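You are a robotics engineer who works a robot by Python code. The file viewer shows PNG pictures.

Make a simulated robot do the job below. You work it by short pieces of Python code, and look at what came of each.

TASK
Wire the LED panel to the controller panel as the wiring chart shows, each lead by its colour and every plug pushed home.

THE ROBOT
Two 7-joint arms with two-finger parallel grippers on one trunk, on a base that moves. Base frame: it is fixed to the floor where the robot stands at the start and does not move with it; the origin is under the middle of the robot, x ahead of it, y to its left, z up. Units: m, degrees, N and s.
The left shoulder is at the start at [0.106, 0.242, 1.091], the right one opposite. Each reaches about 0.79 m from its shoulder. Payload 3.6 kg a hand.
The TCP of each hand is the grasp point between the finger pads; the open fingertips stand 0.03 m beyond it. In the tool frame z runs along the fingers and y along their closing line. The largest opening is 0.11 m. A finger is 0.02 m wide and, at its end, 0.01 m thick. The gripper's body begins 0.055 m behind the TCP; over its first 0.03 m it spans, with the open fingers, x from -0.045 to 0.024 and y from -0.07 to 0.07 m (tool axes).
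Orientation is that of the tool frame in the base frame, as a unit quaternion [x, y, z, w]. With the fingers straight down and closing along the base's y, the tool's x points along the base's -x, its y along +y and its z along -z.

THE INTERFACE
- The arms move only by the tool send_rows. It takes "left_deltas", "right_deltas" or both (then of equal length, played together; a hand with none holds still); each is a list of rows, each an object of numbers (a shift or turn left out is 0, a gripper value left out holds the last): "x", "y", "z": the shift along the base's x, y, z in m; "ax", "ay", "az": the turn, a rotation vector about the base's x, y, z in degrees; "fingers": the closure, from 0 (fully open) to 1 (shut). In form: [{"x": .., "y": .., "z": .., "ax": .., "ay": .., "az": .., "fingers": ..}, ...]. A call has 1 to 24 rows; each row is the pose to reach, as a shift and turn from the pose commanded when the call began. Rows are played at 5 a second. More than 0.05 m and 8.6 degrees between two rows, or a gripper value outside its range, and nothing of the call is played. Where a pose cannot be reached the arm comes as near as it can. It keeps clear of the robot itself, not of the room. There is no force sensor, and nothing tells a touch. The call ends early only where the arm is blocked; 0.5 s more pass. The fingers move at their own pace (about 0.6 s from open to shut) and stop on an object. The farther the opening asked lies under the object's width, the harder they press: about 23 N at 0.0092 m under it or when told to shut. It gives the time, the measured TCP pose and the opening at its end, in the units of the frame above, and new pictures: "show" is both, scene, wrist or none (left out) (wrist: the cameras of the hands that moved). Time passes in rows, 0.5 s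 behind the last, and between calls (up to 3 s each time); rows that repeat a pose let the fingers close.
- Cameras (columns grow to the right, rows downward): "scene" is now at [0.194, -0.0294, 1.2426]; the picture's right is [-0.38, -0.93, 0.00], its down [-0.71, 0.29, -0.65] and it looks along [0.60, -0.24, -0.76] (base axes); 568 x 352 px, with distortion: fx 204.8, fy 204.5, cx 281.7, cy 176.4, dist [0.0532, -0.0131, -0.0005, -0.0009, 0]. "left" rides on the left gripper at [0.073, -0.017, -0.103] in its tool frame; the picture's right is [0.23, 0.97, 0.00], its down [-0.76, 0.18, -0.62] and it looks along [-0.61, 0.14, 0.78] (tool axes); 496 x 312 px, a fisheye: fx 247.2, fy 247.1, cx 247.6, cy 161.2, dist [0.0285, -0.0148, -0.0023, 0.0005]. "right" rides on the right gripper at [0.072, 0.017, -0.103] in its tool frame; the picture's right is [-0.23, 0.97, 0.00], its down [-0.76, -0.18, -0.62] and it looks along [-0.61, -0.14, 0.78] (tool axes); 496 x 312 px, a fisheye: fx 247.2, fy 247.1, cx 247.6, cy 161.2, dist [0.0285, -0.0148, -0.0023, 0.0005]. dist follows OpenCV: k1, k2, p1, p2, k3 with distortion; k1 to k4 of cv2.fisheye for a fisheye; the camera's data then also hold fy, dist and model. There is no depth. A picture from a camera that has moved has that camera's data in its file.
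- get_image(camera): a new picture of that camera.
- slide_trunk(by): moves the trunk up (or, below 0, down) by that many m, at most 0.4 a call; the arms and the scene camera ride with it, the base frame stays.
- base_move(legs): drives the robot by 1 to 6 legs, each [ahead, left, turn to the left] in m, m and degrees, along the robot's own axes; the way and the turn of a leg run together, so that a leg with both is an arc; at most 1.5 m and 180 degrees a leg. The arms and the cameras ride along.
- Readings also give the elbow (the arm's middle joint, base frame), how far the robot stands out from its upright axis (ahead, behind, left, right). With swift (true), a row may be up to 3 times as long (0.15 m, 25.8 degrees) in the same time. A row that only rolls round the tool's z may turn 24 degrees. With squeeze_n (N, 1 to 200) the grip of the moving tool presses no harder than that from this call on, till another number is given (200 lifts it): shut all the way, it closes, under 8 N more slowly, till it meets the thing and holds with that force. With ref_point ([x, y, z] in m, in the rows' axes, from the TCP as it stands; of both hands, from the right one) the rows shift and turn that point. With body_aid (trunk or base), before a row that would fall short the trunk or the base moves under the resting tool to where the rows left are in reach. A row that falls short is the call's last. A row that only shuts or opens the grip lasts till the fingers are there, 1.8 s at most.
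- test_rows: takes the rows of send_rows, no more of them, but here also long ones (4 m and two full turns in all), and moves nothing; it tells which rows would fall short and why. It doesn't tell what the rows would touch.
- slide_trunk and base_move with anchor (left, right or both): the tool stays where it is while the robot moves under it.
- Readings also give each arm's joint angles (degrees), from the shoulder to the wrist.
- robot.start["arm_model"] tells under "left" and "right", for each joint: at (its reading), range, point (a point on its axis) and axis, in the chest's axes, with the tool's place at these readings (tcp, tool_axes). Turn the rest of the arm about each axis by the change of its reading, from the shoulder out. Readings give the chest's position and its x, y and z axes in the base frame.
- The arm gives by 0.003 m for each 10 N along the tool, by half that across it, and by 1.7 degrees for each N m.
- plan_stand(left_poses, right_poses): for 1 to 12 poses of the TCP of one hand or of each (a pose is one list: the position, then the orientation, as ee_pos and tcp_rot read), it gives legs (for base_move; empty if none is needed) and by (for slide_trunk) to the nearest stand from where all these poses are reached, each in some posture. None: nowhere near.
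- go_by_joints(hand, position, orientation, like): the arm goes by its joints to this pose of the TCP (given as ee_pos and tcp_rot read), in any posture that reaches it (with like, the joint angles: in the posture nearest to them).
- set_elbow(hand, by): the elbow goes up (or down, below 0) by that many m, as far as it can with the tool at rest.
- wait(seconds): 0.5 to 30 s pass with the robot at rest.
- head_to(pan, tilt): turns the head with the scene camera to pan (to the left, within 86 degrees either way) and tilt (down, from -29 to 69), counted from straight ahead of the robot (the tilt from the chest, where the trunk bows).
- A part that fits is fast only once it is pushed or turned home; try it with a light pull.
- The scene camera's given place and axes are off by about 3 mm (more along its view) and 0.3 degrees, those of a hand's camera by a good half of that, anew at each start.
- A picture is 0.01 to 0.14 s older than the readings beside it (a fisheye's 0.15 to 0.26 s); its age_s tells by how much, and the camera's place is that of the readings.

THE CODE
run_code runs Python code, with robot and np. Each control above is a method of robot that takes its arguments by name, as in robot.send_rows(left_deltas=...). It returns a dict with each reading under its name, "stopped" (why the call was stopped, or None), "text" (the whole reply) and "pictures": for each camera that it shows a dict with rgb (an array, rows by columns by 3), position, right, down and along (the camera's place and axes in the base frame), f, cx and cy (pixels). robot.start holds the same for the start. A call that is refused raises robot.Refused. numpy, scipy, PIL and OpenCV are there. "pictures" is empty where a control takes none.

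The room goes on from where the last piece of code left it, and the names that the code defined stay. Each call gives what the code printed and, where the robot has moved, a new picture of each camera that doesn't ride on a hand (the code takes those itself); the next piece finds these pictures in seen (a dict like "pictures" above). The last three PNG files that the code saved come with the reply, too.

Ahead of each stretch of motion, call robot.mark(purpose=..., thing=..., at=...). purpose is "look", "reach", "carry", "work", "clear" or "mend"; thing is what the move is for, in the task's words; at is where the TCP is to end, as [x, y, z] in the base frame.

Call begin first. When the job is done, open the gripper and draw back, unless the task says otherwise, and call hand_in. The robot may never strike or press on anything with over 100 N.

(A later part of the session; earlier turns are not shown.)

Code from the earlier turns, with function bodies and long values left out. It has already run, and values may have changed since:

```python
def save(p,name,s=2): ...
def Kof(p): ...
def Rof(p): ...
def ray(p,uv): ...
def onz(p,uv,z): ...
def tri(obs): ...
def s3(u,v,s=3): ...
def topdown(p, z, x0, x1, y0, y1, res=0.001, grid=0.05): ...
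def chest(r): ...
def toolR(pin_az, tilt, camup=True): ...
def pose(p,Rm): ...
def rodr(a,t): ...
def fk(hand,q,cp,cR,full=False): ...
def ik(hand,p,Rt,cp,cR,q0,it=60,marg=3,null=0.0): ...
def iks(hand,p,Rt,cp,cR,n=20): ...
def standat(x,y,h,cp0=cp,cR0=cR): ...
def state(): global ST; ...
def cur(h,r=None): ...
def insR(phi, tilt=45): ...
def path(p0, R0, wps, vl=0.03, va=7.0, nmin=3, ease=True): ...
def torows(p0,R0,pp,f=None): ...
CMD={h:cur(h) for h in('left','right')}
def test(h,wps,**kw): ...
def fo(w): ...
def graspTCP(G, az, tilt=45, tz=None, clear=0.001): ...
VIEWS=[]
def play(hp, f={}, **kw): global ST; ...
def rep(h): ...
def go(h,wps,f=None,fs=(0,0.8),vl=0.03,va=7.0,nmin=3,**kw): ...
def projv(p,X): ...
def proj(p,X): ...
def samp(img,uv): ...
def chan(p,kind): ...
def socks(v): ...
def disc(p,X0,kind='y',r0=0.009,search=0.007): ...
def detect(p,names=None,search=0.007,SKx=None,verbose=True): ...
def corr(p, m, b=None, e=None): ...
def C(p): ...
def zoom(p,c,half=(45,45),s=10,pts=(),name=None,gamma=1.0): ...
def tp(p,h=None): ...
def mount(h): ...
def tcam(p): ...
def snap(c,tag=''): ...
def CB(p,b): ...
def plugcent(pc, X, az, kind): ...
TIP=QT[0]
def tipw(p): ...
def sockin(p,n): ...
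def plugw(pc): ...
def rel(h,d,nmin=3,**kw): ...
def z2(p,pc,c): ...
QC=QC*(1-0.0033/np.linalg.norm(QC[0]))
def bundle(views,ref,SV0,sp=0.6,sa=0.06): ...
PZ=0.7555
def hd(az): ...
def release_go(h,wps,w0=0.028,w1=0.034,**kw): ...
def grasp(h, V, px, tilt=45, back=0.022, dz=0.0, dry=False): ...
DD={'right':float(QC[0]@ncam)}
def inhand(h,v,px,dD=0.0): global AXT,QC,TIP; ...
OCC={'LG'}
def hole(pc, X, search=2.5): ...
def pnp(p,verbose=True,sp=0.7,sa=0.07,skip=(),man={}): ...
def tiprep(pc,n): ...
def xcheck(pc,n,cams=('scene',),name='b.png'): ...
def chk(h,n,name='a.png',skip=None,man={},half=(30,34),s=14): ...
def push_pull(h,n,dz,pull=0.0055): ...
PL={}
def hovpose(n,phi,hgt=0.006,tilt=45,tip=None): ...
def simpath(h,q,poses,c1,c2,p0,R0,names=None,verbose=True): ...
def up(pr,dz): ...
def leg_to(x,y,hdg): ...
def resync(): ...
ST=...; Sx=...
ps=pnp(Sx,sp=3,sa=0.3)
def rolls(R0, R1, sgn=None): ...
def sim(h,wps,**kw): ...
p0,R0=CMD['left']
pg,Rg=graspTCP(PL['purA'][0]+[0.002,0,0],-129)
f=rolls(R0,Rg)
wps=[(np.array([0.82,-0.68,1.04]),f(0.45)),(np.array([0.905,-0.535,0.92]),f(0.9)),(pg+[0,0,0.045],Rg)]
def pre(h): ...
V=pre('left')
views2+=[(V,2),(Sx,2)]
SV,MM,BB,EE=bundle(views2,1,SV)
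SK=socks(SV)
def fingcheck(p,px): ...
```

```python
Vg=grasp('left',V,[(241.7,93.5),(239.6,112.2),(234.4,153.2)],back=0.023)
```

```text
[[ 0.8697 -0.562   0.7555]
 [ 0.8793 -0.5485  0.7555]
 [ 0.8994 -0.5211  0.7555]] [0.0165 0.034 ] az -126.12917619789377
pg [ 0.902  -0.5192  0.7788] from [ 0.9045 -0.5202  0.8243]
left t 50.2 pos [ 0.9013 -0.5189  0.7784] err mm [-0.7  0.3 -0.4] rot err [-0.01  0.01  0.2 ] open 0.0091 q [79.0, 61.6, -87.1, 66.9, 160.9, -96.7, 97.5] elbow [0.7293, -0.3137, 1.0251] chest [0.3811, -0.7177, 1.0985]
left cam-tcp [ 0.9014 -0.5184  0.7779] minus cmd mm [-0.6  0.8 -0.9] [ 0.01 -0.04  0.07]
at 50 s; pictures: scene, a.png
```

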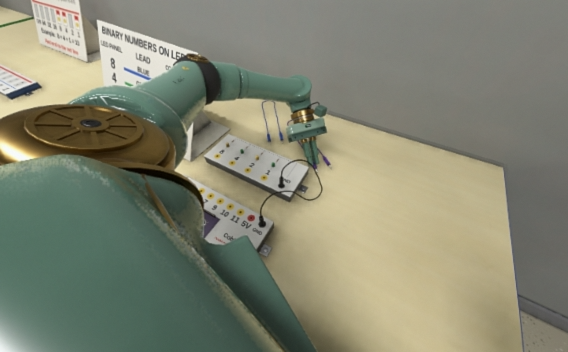

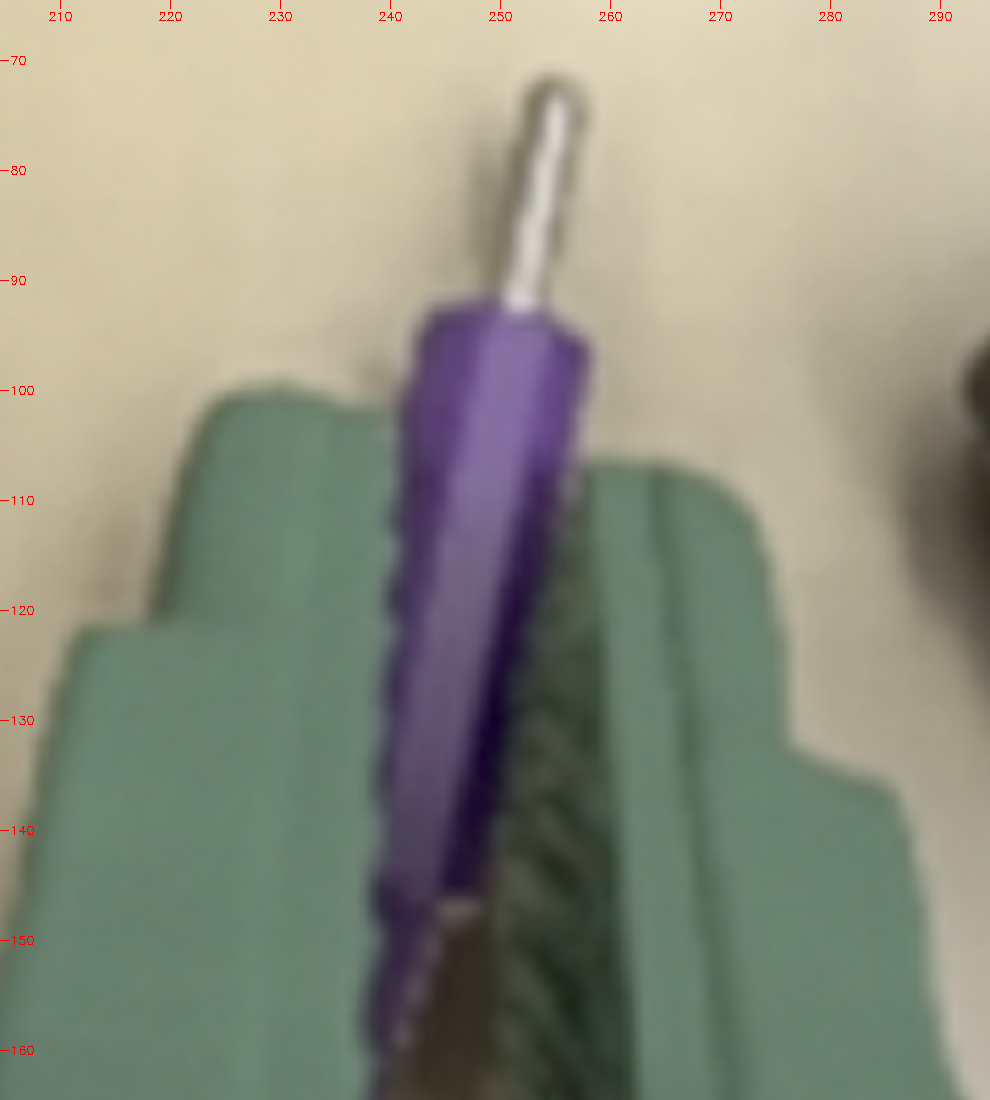

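```python
pcg=pnp(Vg); print(C(Vg)['position'],pcg['position'])
DD['left']=float(C(Vg)['position'][2]-0.7564); print(DD)
inhand('left',Vg,[(255.0,71.2),(250.7,94.1),(241.5,145.5)])
def hovp(h,n,phi,hgt=0.006,off=np.zeros(3)):
    Ri=insR(phi); return SK[n]+[0,0,hgt]-Ri@TIP-off,Ri
OFFL=np.array([-0.0006,0.0008,-0.0005])
hov,Ri=hovp('left','L1',115,off=OFFL); p0,R0=CMD['left']; f=rolls(R0,Ri); print(hov)
wps=[(p0+[0.002,0.003,0.03],f(0.02)),(np.array([0.865,-0.48,0.87]),f(0.3)),(hov+[0.025,0.005,0.04],f(0.88)),(hov,Ri)]
sim('left',wps); r=test('left',wps)
```

```text
pnp [-0.26 -0.9   1.18  0.01  0.    0.1 ] sd [0.31 0.28 0.31] L4(0.2,0.1) L2(0.0,0.1) L1(0.0,-0.0) C11h(-0.3,-0.1) L8h(-0.1,-0.2) L4h(-0.1,-0.1) L2h(-0.2,-0.1)
[ 0.9272 -0.507   0.9018] [ 0.9269 -0.5079  0.9029]
{'right': 0.14815458895419842, 'left': 0.14535038080554308}
tool [[ 0.0221  0.002   0.0525]
 [ 0.0103  0.0018  0.0407]
 [-0.0135  0.0016  0.0169]] len [0.0167 0.0337] axis [0.7075 0.0081 0.7067] z [0.7564 0.7564 0.7564]
swing 42 roll 135
[ 0.7375 -0.4319  0.8417]
3 0.0 [ 78.  71. -76.  80. 156. -97.  91.] elb [ 0.7  -0.28  1.04] wr [ 0.96 -0.39  0.98] tcp [ 0.896 -0.505  0.841]
7 0.0 [ 71.  85. -69.  96. 152. -85.  63.] elb [ 0.65 -0.23  1.07] wr [ 0.9  -0.36  1.01] tcp [ 0.863 -0.478  0.871]
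11 0.0 [ 68.  97. -70. 110. 145. -70.  33.] elb [ 0.6  -0.21  1.11] wr [ 0.84 -0.34  1.03] tcp [ 0.831 -0.455  0.877]
15 0.0 [ 74. 109. -81. 121. 141. -55.  -2.] elb [ 0.54 -0.19  1.14] wr [ 0.78 -0.32  1.03] tcp [ 0.796 -0.435  0.881]
19 0.0 [ 87. 120. -97. 129. 137. -46. -35.] elb [ 0.47 -0.19  1.13] wr [ 0.72 -0.3   1.02] tcp [ 0.759 -0.427  0.88 ]
22 0.0003 [  92.  122. -111.  133.  126.  -35.  -54.] elb [ 0.46 -0.19  1.11] wr [ 0.68 -0.31  0.98] tcp [ 0.738 -0.432  0.842]
23 rows: every row is in reach
at 50 s; pictures: scene
```

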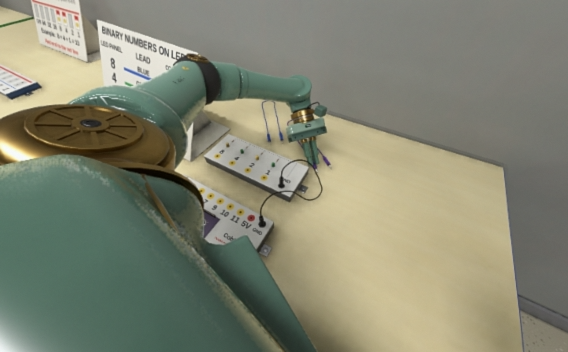

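```python
robot.mark(purpose="carry",thing="purple lead's first plug to LED socket 1",at=[float(x) for x in hov])
go('left',wps)
v,pc,d=chk('left','L1',skip=()); save(v,'c.png',3); xcheck(pc,'L1')
```

```text
left t 55.3 pos [ 0.7373 -0.4323  0.8419] err mm [-0.2 -0.4  0.2] rot err [-0.21 -0.03  0.  ] open 0.0091 q [96.9, 123.6, -113.2, 133.1, 124.2, -38.4, -50.4] elbow [0.4473, -0.1888, 1.0989] chest [0.3825, -0.7165, 1.0969]
left cam-tcp [ 0.7374 -0.4313  0.8415] minus cmd mm [-0.1  0.6 -0.2] [-0.2  -0.11  0.03]
pnp [-1.26 -0.31  1.64 -0.09  0.05  0.01] sd [0.23 0.13 0.21] C5V(-0.2,0.3) L2(0.0,0.1) L1(0.2,0.1) C11h(0.1,-0.1) C5Vh(0.1,-0.1) L2h(-0.2,-0.4) L1h(-0.2,-0.4)
tip-sock [-0.7  -0.75  8.16] depth 0.28 lat -0.98 axis [ 0.008 -0.001 -1.   ]
at 55 s; pictures: scene, a.png, c.png, b.png
```

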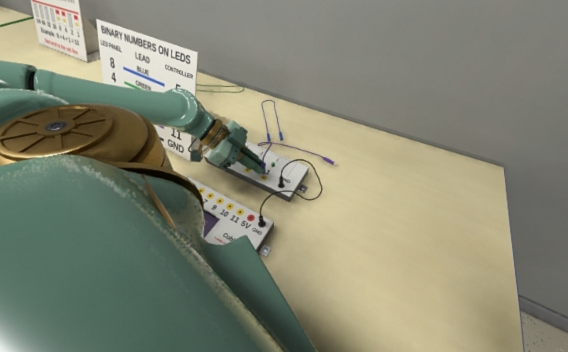

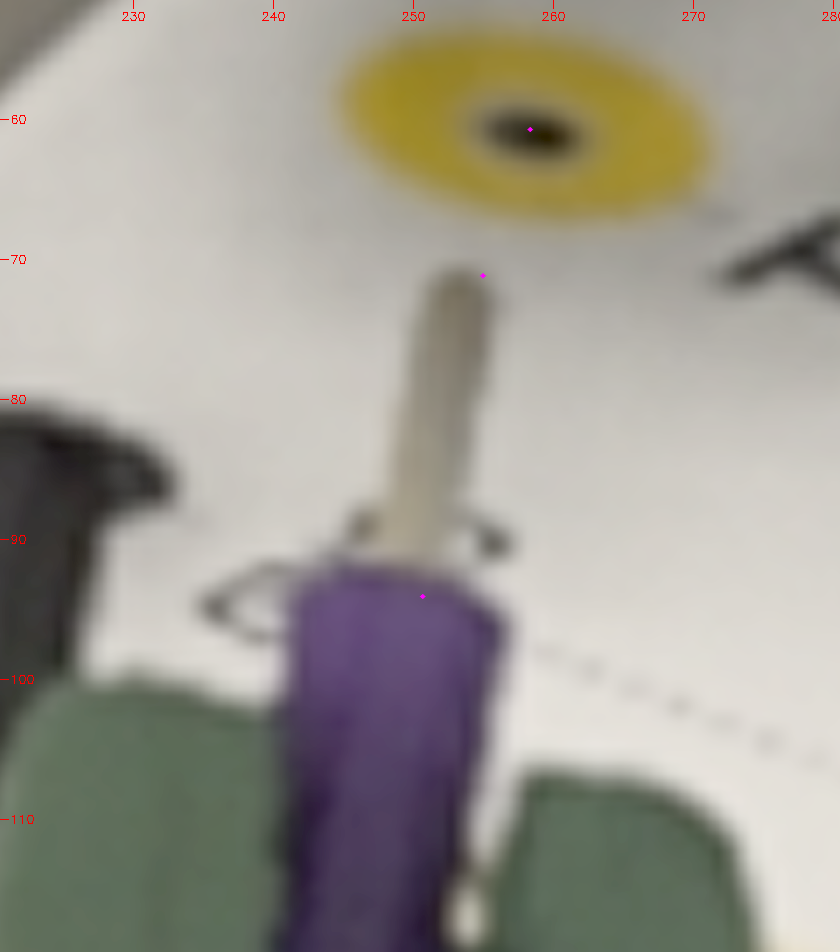

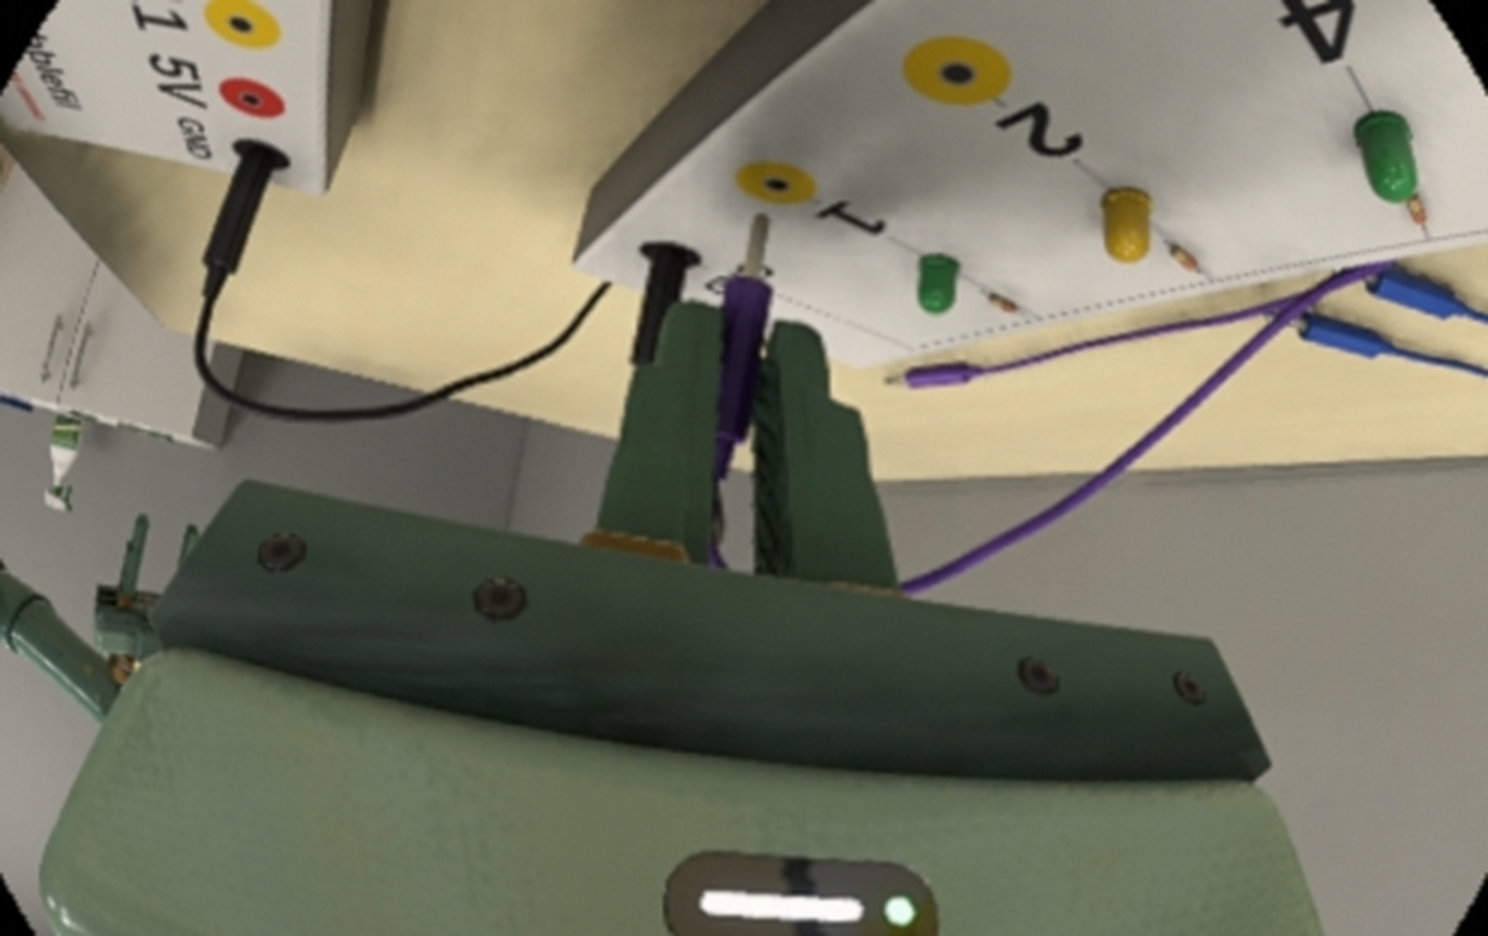

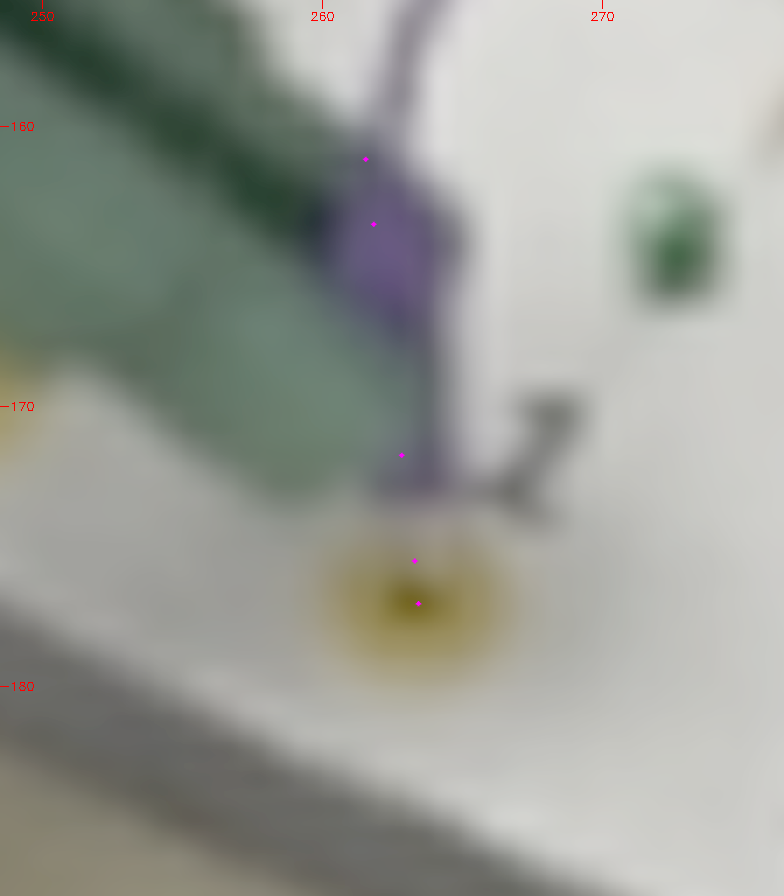

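```python
def repin(v,px):
    global QC,TIP
    vc=C(v); r=np.atleast_2d(ray(vc,px))@Rof(vc); QC=r*np.linalg.norm(QC,axis=1)[:,None]; a,b=tcam(v); TIP=(vc['position']+Rof(vc)@QC[0]-a)@b
repin(v,[(253.6,70.7),(249.6,93.9),(242.0,145.5)]); d=tiprep(pc,'L1')
def enter(h,n,d,depth=0.003):
    p0,R0=CMD[h]; s=np.array([-d[0],-d[1],0]); zs=[d[2]*0.4,d[2]-0.001,d[2]+depth*0.5,d[2]+depth]
    robot.mark(purpose="work",thing="push the plug home in socket "+n,at=[float(x) for x in p0+s-[0,0,d[2]+0.017]])
    play({h:[(p0+s*min(1,0.8+0.2*i)-[0,0,z],R0) for i,z in enumerate(zs)]})
    return chk(h,n)
v,pc,d=enter('left','L1',d,0.0035)
```

```text
tip-sock [-1.56 -1.18  8.01] depth 0.21 lat -1.94 axis [-0.014 -0.013 -1.   ]
left t 56.4 pos [ 0.7384 -0.4305  0.8313] err mm [-0.7  0.3  1.1] rot err [-0.23  0.03  0.15] open 0.009 q [97.5, 122.6, -115.6, 131.7, 123.8, -36.9, -52.2] elbow [0.4529, -0.1865, 1.0968] chest [0.3824, -0.7163, 1.0969]
left cam-tcp [ 0.7381 -0.4299  0.8317] minus cmd mm [-1.   0.9  1.5] [-0.16 -0.06  0.09]
pnp [-1.24  0.42 -0.61 -0.02  0.07  0.04] sd [0.24 0.11 0.16] C11(-0.2,0.1) C5V(-0.0,0.1) L2(0.1,0.0) C11h(0.3,-0.3) C5Vh(0.2,-0.3) L2h(-0.2,-0.4)
tip-sock [-0.82  1.22 -4.28] depth -1.47 lat -0.07 axis [-0.015 -0.011 -1.   ]
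at 57 s; pictures: scene, a.png
```

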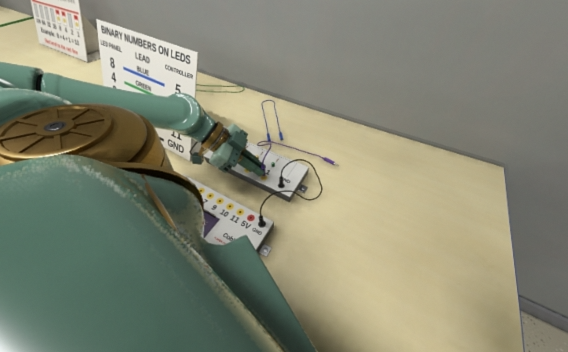

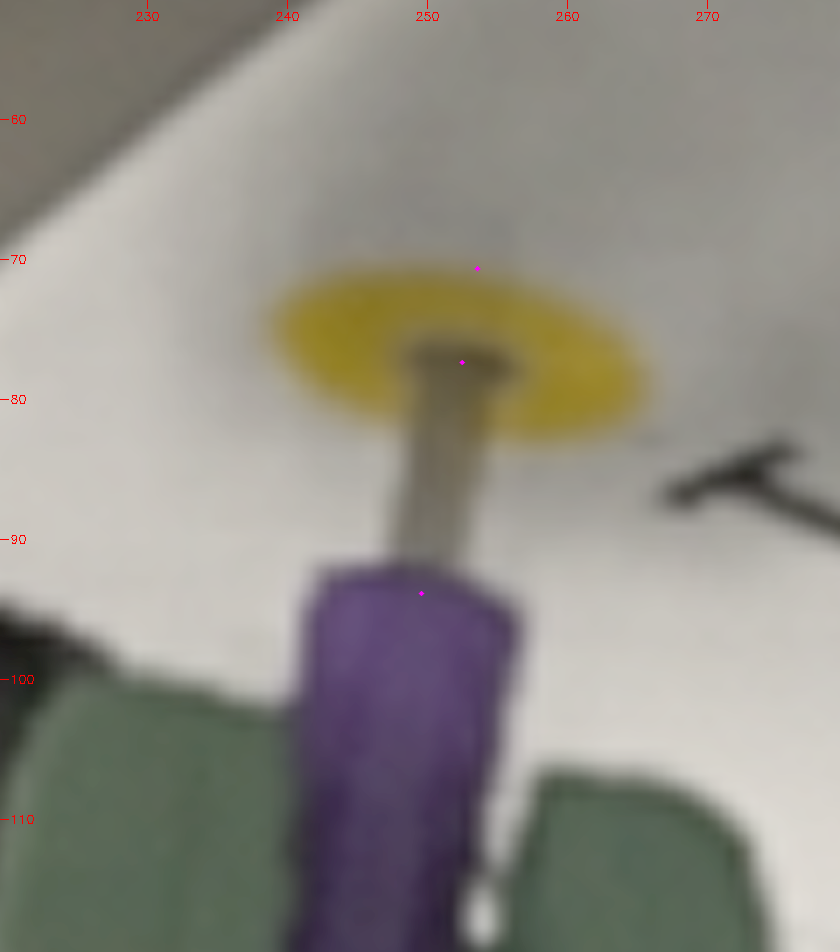

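```python
v=push_pull('left','L1',0.0165,pull=0.006); save(v,'c.png',3)
Sx=snap('scene'); zoom(Sx,(290,160),(70,55),8,(),'b.png'); print()
```

```text
left t 60.1 pos [ 0.7381 -0.4301  0.8185] err mm [-1.   0.7  4.8] rot err [-0.65 -0.36  0.13] open 0.0091 q [99.9, 122.2, -119.5, 130.3, 124.1, -35.8, -55.2] elbow [0.4534, -0.1863, 1.0863] chest [0.3811, -0.7172, 1.0968]
left cam-tcp [ 0.7372 -0.4295  0.819 ] minus cmd mm [-1.9  1.3  5.3] [-0.65 -0.26  0.15]
pnp [-0.29  0.13 -0.87  0.02 -0.04 -0.08] sd [0.18 0.08 0.1 ] C10(-0.4,0.0) C11(-0.2,0.1) C5V(0.0,0.1) L4(-0.0,0.1) L2(0.4,0.2) C10h(0.2,-0.5) C11h(0.3,-0.4) C5Vh(0.1,-0.5) L4h(-0.5,-0.7) L2h(0.0,-0.3)
tip-sock [ -0.8    0.77 -16.92] depth -1.07 lat -0.29 axis [-0.009 -0.019 -1.   ]
left t 60.9 pos [ 0.7384 -0.4303  0.8188] err mm [-0.7  0.5 -0.9] rot err [-0.16  0.06 -0.02] open 0.0091 q [99.1, 122.0, -118.6, 130.7, 123.5, -35.9, -54.0] elbow [0.4554, -0.1862, 1.0897] chest [0.3829, -0.7173, 1.0949]
left cam-tcp [ 0.738  -0.4295  0.8197] minus cmd mm [-1.1  1.3  0. ] [-0.27  0.02 -0.03]
pnp [-1.06 -0.1  -2.12 -0.12 -0.02  0.  ] sd [0.17 0.1  0.14] C10(-0.3,-0.1) C11(-0.1,0.2) C5V(-0.0,0.3) L4(-0.0,0.0) L2(0.4,0.5) C10h(0.3,-0.6) C11h(0.3,-0.4) C5Vh(0.2,-0.3) L4h(-0.5,-0.8) L2h(-0.1,0.0)
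tip-sock [ -0.86   0.8  -17.3 ] depth -1.13 lat -0.33 axis [-0.015 -0.015 -1.   ]
rise in the pull, mm 0.51
at 61 s; pictures: scene, a.png, c.png, b.png
```

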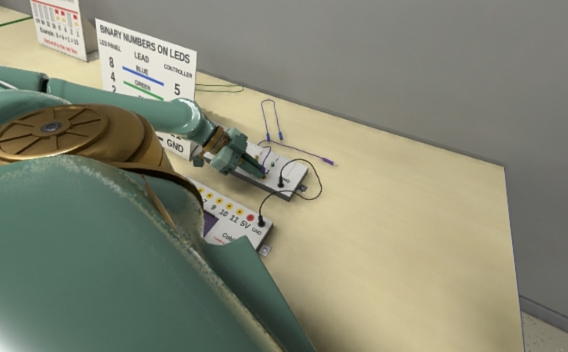

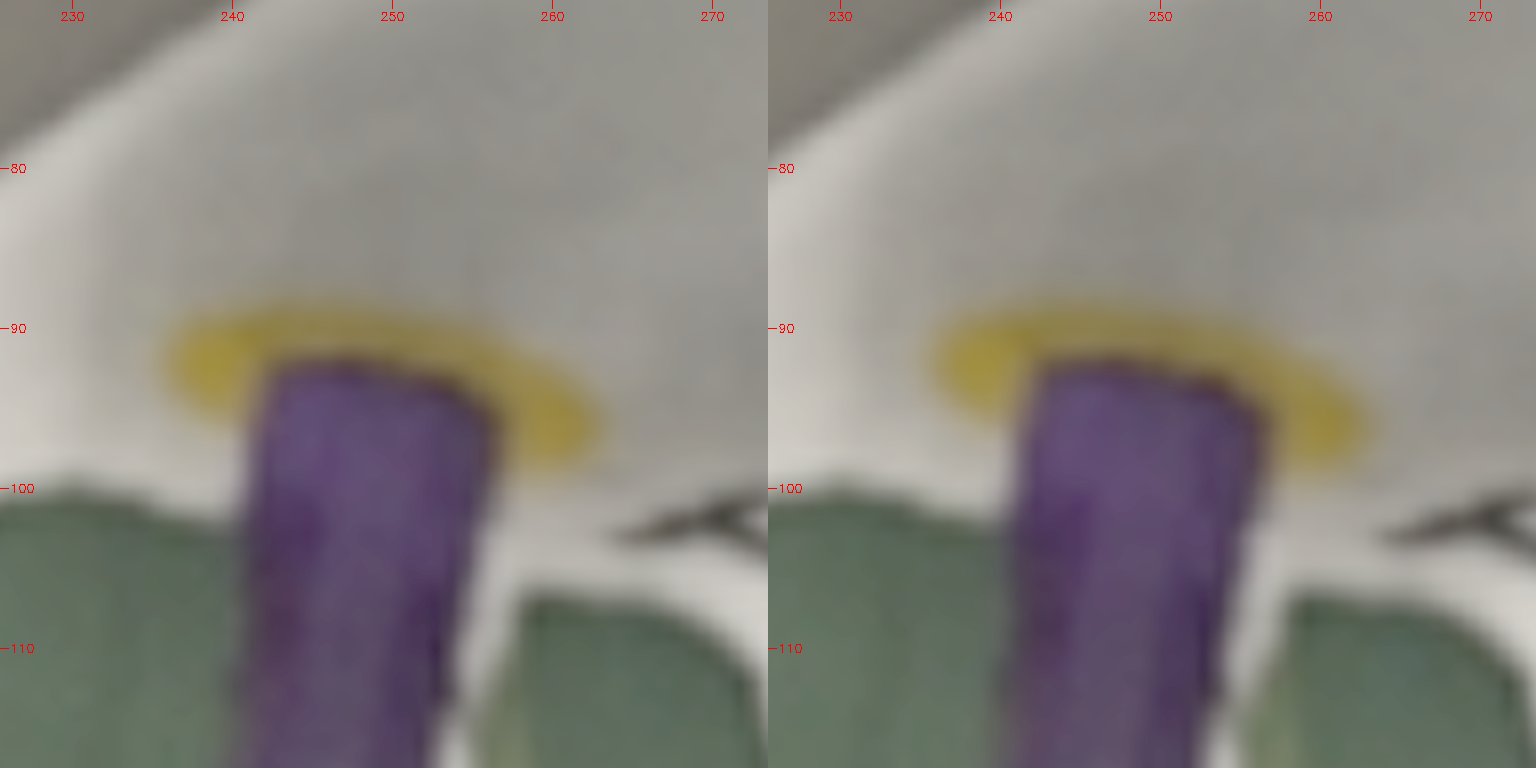

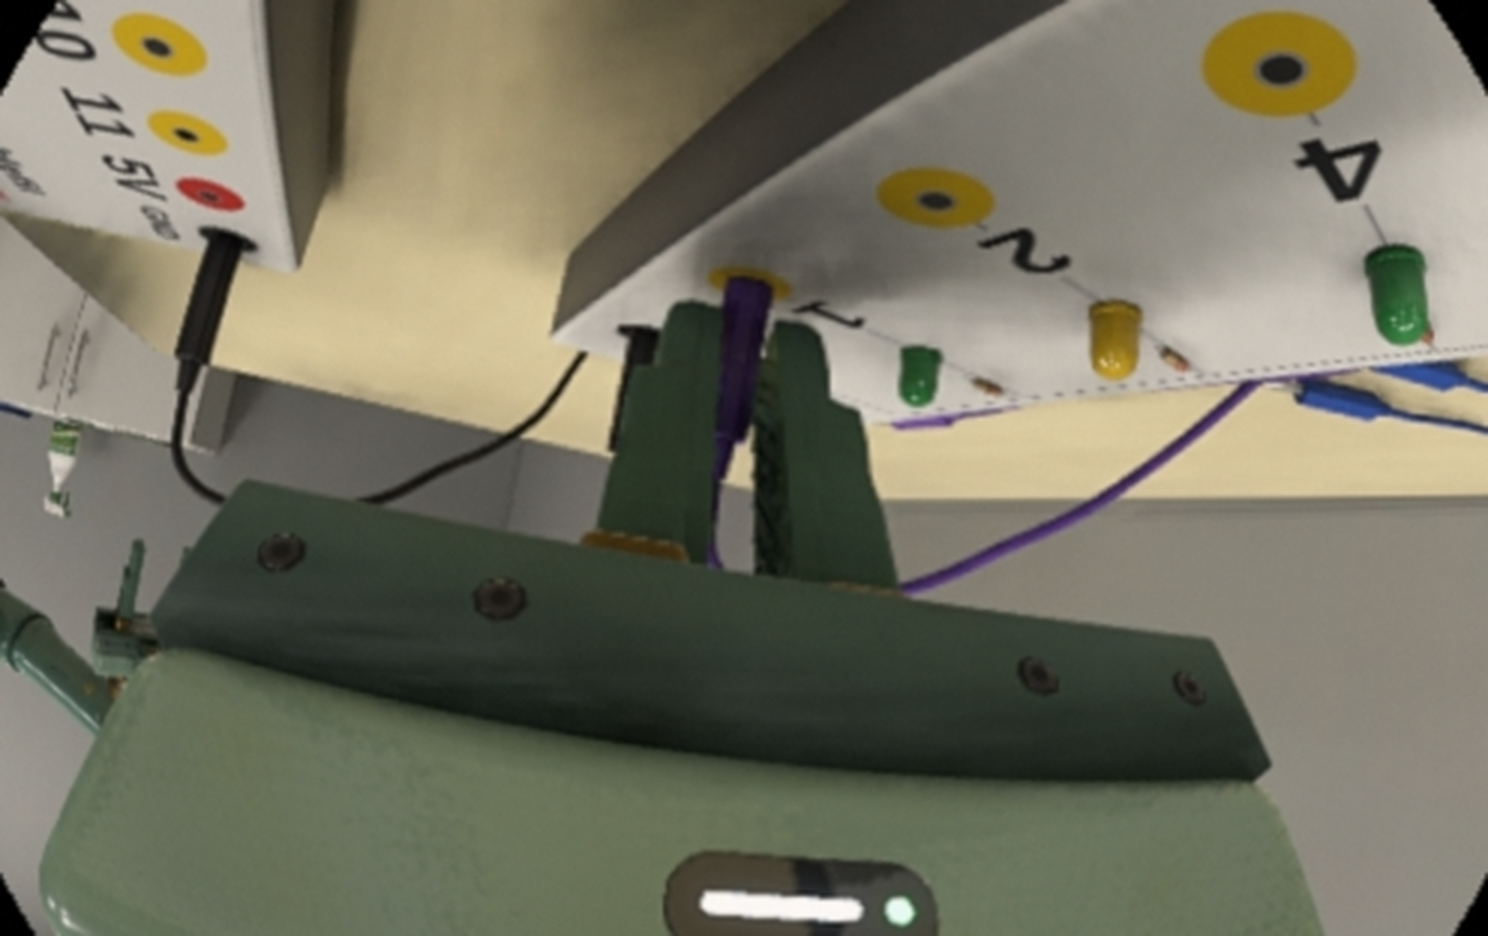

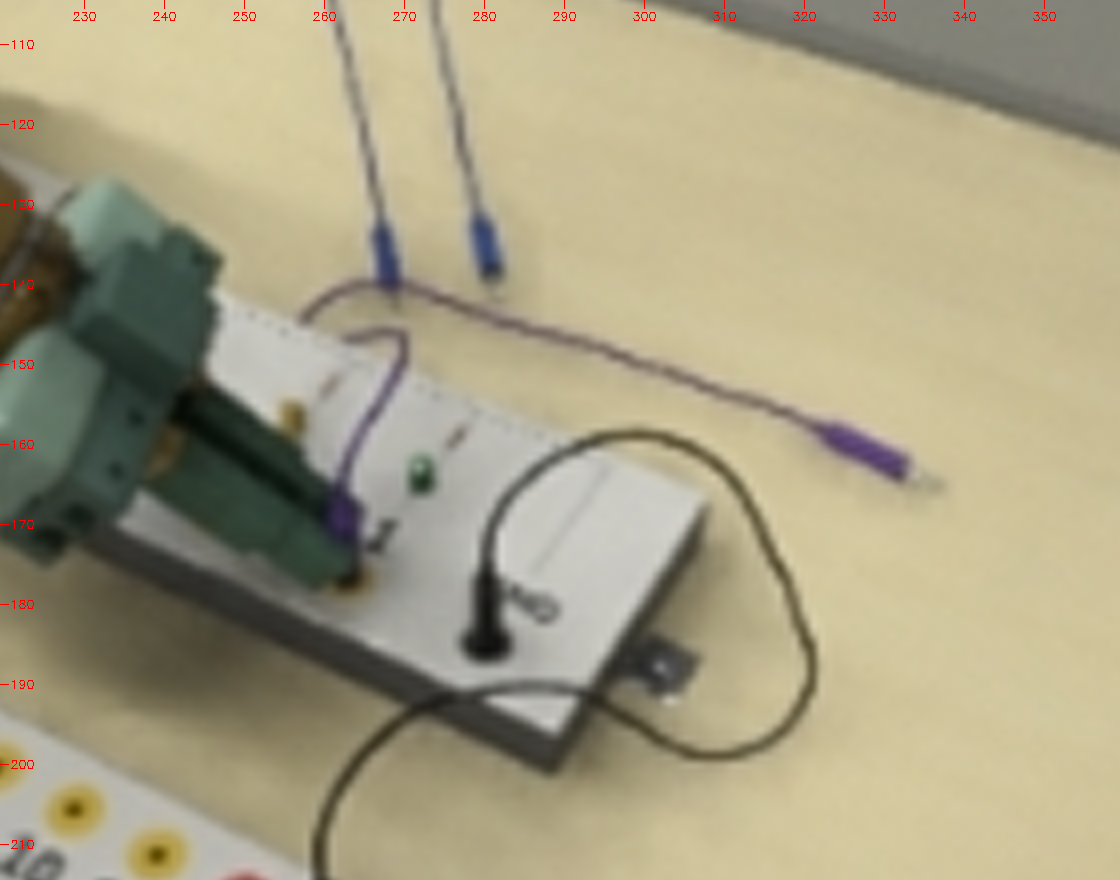

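```python
OCC.add('L1'); DD['left']+=0.0011
def locate(pc,rear,tip):
    p=onz(pc,[rear,tip],PZ); d=p[1]-p[0]; az=np.degrees(np.arctan2(d[1],d[0])); mid=(p[0]+p[1])/2; G=mid-hd(az)*(0.025-0.011); print(p,np.linalg.norm(d),az,G); return G,az
ps=pnp(Sx,sp=1.5,sa=.15); G,az=locate(ps,(322.5,158.8),(337.3,165.2))
pg,Rg=graspTCP(G,az); p0,R0=CMD['left']; f=rolls(R0,Rg,-1)
back=p0-R0[:,2]*0.035+R0[:,2]*[1,1,0]*-0.008
wps=[(back,R0),(np.array([0.745,-0.385,0.925]),f(0.2)),(np.array([0.86,-0.46,0.94]),f(0.62)),(pg+[0,0.012,0.09],f(0.92)),(pg+[0,0,0.045],Rg)]
sim('left',wps,va=7.8,vl=0.04); r=test('left',wps,va=7.8,vl=0.04)
```

```text
pnp [ 0.06 -0.22  0.28 -0.   -0.01  0.02] sd [1.03 0.96 1.19] C7(0.0,-0.0) C9(-0.0,0.0) C10(-0.0,0.0) C11(0.0,0.0) C5V(0.0,-0.0)
[[ 0.9264 -0.549   0.7555]
 [ 0.9274 -0.599   0.7555]] 0.050083126702462726 -88.85409893283777 [ 0.9266 -0.56    0.7555]
swing 17 roll -163
3 0.0 [ 91. 130. -98. 130. 144. -54. -39.] elb [ 0.42 -0.2   1.13] wr [ 0.68 -0.27  1.03] tcp [ 0.732 -0.389  0.894]
7 0.0 [ 83. 125. -85. 125. 153. -60.  -4.] elb [ 0.45 -0.19  1.15] wr [ 0.72 -0.27  1.07] tcp [ 0.762 -0.39   0.931]
11 0.0 [ 75. 112. -73. 118. 152. -61.  35.] elb [ 0.53 -0.19  1.14] wr [ 0.79 -0.3   1.08] tcp [ 0.818 -0.427  0.938]
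15 0.0 [ 70.  98. -63. 109. 148. -65.  76.] elb [ 0.6  -0.21  1.11] wr [ 0.85 -0.34  1.07] tcp [ 0.872 -0.47   0.938]
19 0.0 [ 68.  81. -61.  97. 141. -69. 111.] elb [ 0.66 -0.24  1.06] wr [ 0.91 -0.39  1.03] tcp [ 0.921 -0.52   0.893]
23 0.0002 [ 64.  73. -65.  91. 139. -63. 127.] elb [ 0.68 -0.26  1.03] wr [ 0.92 -0.41  0.96] tcp [ 0.926 -0.546  0.824]
24 rows: every row is in reach
at 61 s; pictures: scene
```

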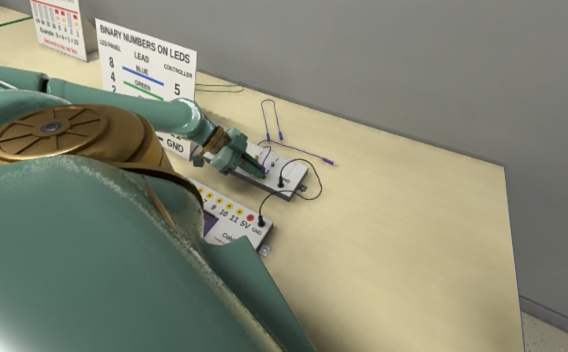

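```python
def release_go(h,wps,w0=0.028,w1=0.034,**kw):
    p0,R0=CMD[h]; pp=path(p0,R0,wps,**kw)
    if len(pp)>23:
        play({h:[(p0-[0,0,0.001],R0)]},{h:[fo(w0)]}); f=[fo(w0)]*3+[fo(w1)]*(len(pp)-3)
    else:
        pp=[(p0-[0,0,0.001],R0)]+pp; f=[fo(w0)]*4+[fo(w1)]*(len(pp)-4)
    return play({h:pp},{h:f})
robot.mark(purpose="reach",thing="purple lead's second plug",at=[float(x) for x in pg])
release_go('left',wps,va=7.8,vl=0.04)
V=pre('left')
```

```text
left t 61.6 pos [ 0.7388 -0.4298  0.8181] err mm [-0.3  1.  -0.6] rot err [-0.28  0.14  0.03] open 0.0283 q [99.0, 121.8, -118.6, 130.6, 123.4, -35.8, -53.9] elbow [0.4566, -0.1892, 1.0914] chest [0.3826, -0.7173, 1.0951]
left t 67.1 pos [ 0.9272 -0.5438  0.8232] err mm [ 0.9  2.1 -1.1] rot err [-0.08 -0.02  0.09] open 0.0339 q [52.2, 71.0, -48.4, 90.7, 134.9, -68.3, 131.2] elbow [0.6781, -0.2622, 1.0064] chest [0.3829, -0.7175, 1.0946]
left cam-tcp [ 0.9262 -0.5439  0.8233] minus cmd mm [-0.1  2.  -1. ] [-0.03 -0.1   0.05]
at 67 s; pictures: scene, c.png, a.png
```

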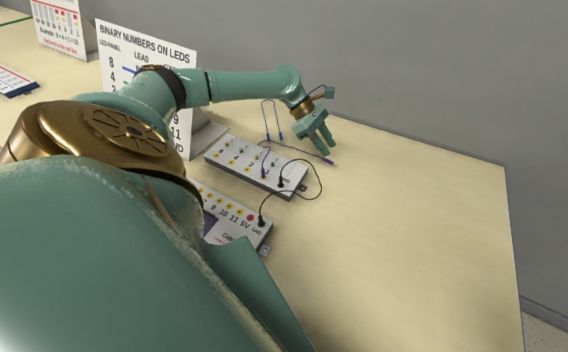

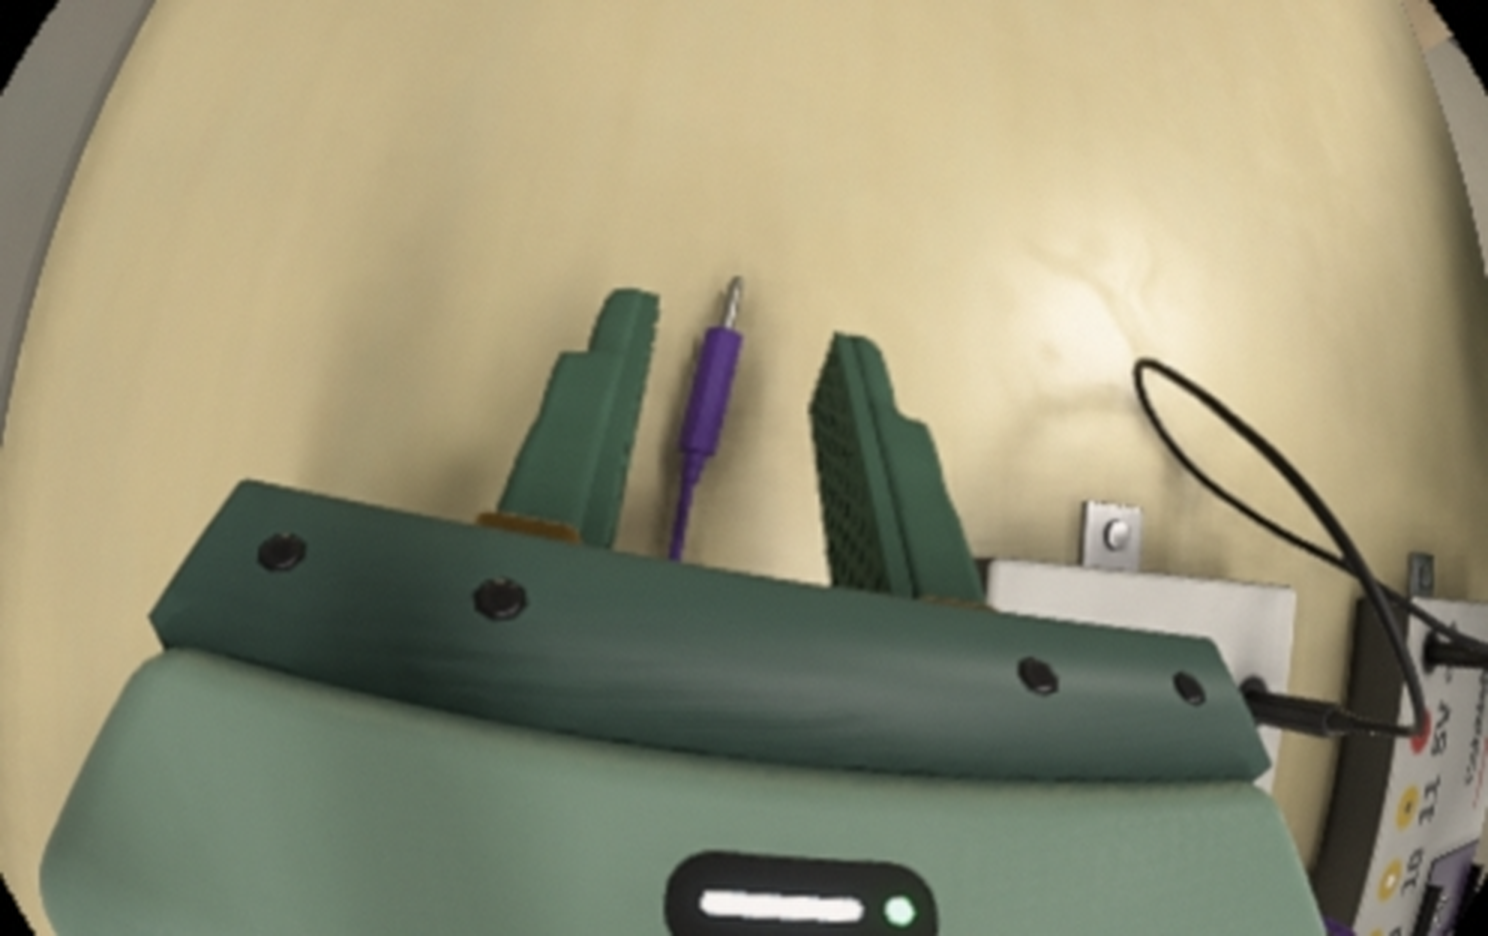

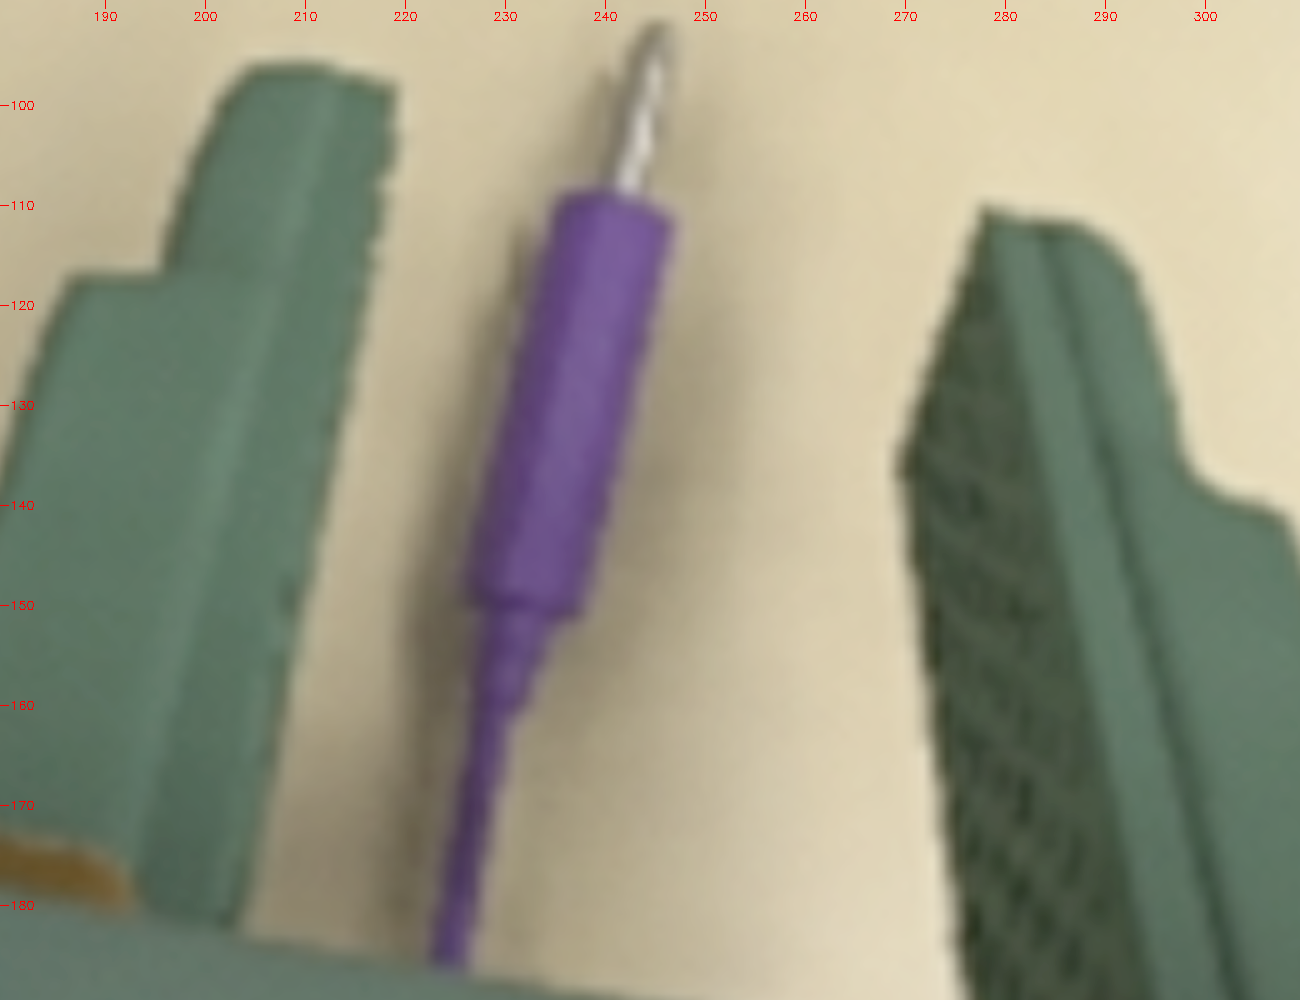

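```python
Vg=grasp('left',V,[(245.7,91.6),(241.2,110.0),(232.0,150.6)],back=0.023)
```

```text
[[ 0.925  -0.6006  0.7555]
 [ 0.9257 -0.5838  0.7555]
 [ 0.9265 -0.5494  0.7555]] [0.0168 0.0344] az -91.5606470601277
pg [ 0.9268 -0.5481  0.7788] from [ 0.9263 -0.5459  0.8243]
left t 68.9 pos [ 0.9277 -0.5479  0.7788] err mm [0.9 0.2 0. ] rot err [-0.15  0.03  0.15] open 0.0093 q [49.6, 66.2, -49.0, 84.6, 134.7, -68.7, 124.3] elbow [0.6826, -0.277, 0.9829] chest [0.383, -0.7175, 1.0945]
left cam-tcp [ 0.9266 -0.5488  0.778 ] minus cmd mm [-0.1 -0.7 -0.8] [-0.12  0.03  0.18]
at 69 s; pictures: scene, a.png
```

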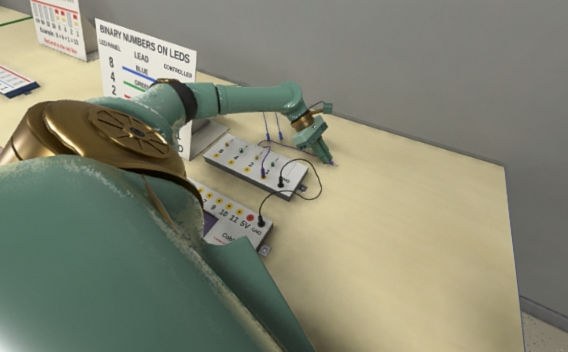

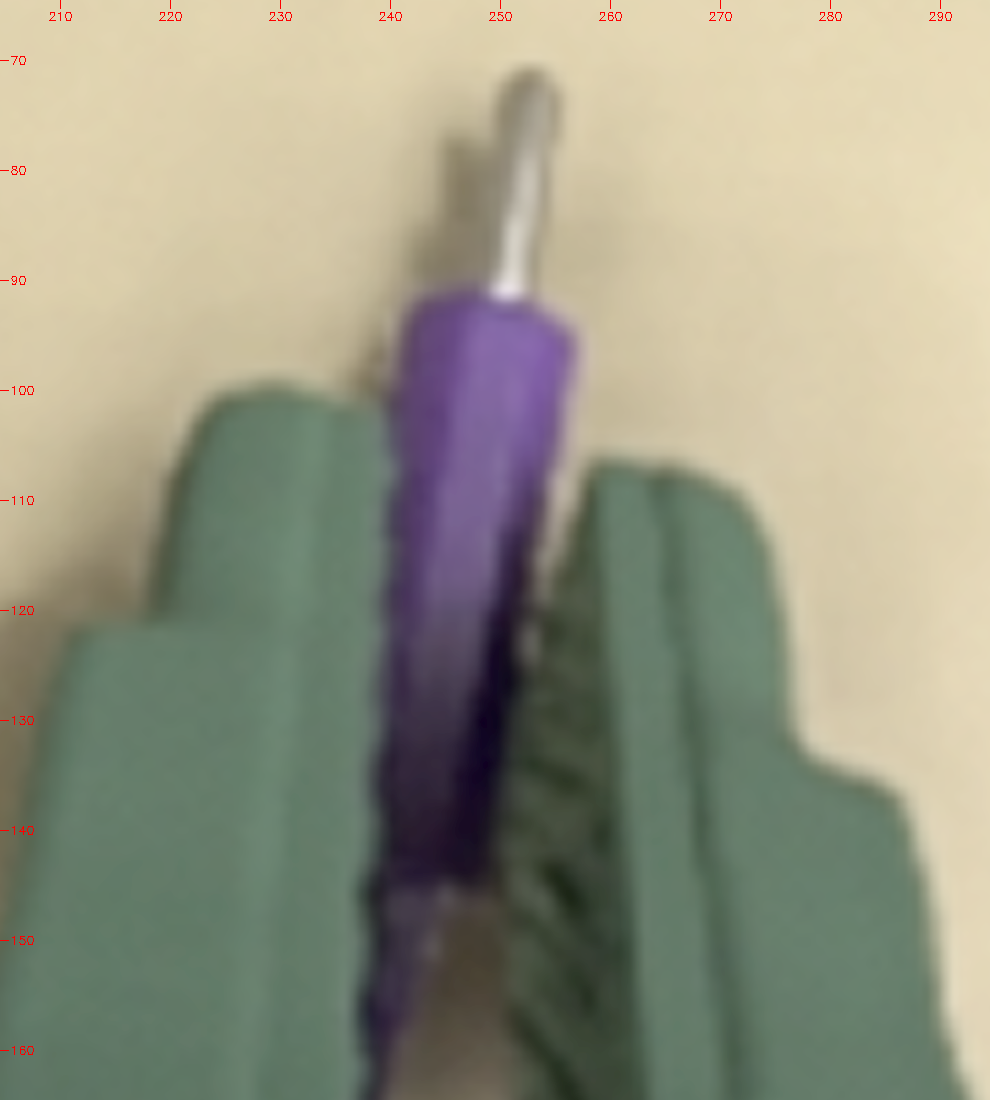

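```python
inhand('left',Vg,[(252.9,70.4),(249.3,93.3),(242.3,144.5)])
OFFL=np.array([-0.0012,0.0008,0.0])
hov,Ri=hovp('left','C11',88,off=OFFL); p0,R0=CMD['left']; f=rolls(R0,Ri,1); print(hov)
wps=[(p0+[0,0.003,0.035],f(0.03)),(np.array([0.885,-0.515,0.91]),f(0.25)),(np.array([0.78,-0.475,0.955]),f(0.55)),(np.array([0.665,-0.445,0.905]),f(0.85)),(hov+[0.003,0,0.02],f(0.97)),(hov,Ri)]
sim('left',wps,va=8.2,vl=0.045); r=test('left',wps,va=8.2,vl=0.045)
```

```text
tool [[ 0.0219  0.0007  0.0541]
 [ 0.0101  0.001   0.0422]
 [-0.0136  0.0021  0.0183]] len [0.0168 0.0336] axis [ 0.7054 -0.0279  0.7083] z [0.7554 0.7554 0.7554]
swing 0 roll 180
[ 0.6303 -0.4442  0.842 ]
3 0.0 [ 51.  75. -42.  95. 139. -76. 112.] elb [ 0.67 -0.25  1.02] wr [ 0.92 -0.4   1.  ] tcp [ 0.915 -0.533  0.869]
7 0.0 [ 43.  89. -35. 106. 148. -72.  79.] elb [ 0.63 -0.22  1.08] wr [ 0.87 -0.37  1.06] tcp [ 0.871 -0.508  0.922]
11 0.0 [ 52. 107. -50. 119. 160. -64.  37.] elb [ 0.57 -0.2   1.16] wr [ 0.81 -0.35  1.09] tcp [ 0.808 -0.484  0.951]
15 0.0 [ 73. 118. -72. 130. 159. -65.   3.] elb [ 0.5  -0.19  1.16] wr [ 0.75 -0.33  1.08] tcp [ 0.741 -0.463  0.948]
19 0.0 [ 90. 129. -94. 138. 150. -68. -31.] elb [ 0.43 -0.19  1.13] wr [ 0.68 -0.31  1.05] tcp [ 0.674 -0.446  0.912]
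23 0.0 [ 100.  135. -114.  140.  137.  -68.  -64.] elb [ 0.39 -0.2   1.09] wr [ 0.64 -0.31  0.99] tcp [ 0.632 -0.444  0.853]
24 0.0 [ 101.  134. -117.  139.  135.  -66.  -68.] elb [ 0.39 -0.2   1.09] wr [ 0.64 -0.31  0.98] tcp [ 0.63  -0.444  0.842]
25 rows: left hand would fall short: row 24 (row 24: joint 5, 7 at its end (1 is at the shoulder); short by 0.002 m and 74.0 degrees; another posture of the arm reaches the last pose; with body_aid the robot looks for a place from which the rows are in reach)
at 69 s; pictures: scene
```

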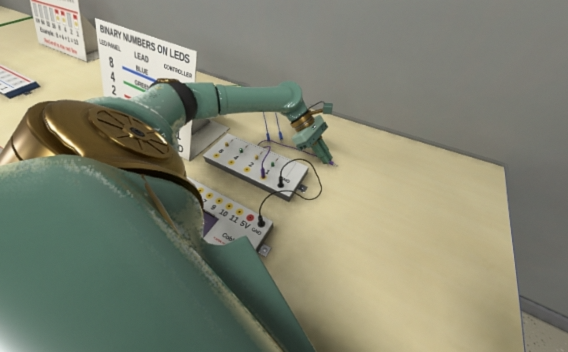

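```python
hov,Ri=hovp('left','C11',93,off=OFFL); p0,R0=CMD['left']; f=rolls(R0,Ri,1); print(hov)
wps=[(p0+[0,0.003,0.035],f(0.05)),(np.array([0.885,-0.515,0.91]),f(0.26)),(np.array([0.78,-0.475,0.955]),f(0.55)),(np.array([0.665,-0.445,0.905]),f(0.85)),(hov+[0.003,0,0.02],f(0.97)),(hov,Ri)]
r=test('left',wps,va=8.2,vl=0.045)
if 'every row' in r['text']:
    robot.mark(purpose="carry",thing="purple lead's second plug to controller socket 11",at=[float(x) for x in hov])
    go('left',wps,va=8.2,vl=0.045)
    v,pc,d=chk('left','C11',skip=()); save(v,'c.png',3); xcheck(pc,'C11')
```

```text
swing 3 roll 177
[ 0.6284 -0.4443  0.842 ]
24 rows: every row is in reach
left t 74.1 pos [ 0.6274 -0.4436  0.8415] err mm [-1.   0.7 -0.5] rot err [ 0.1   0.13 -0.16] open 0.0093 q [94.5, 135.3, -116.1, 140.7, 134.4, -57.4, -71.2] elbow [0.3862, -0.2047, 1.1113] chest [0.3829, -0.7175, 1.0946]
left cam-tcp [ 0.627  -0.4434  0.8407] minus cmd mm [-1.3  0.9 -1.3] [ 0.17  0.1  -0.2 ]
pnp [-0.47  0.41  0.59 -0.06  0.34  0.16] sd [0.36 0.27 0.26] C10(-0.1,0.0) C11(0.0,0.6) L2(0.1,0.0) C10h(-0.1,-0.2) C11h(0.4,-0.0) L2h(-0.1,-0.4)
tip-sock [-0.86  0.61  5.2 ] depth -0.73 lat -0.76 axis [-0.035 -0.002 -0.999]
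at 74 s; pictures: scene, a.png, c.png, b.png
```

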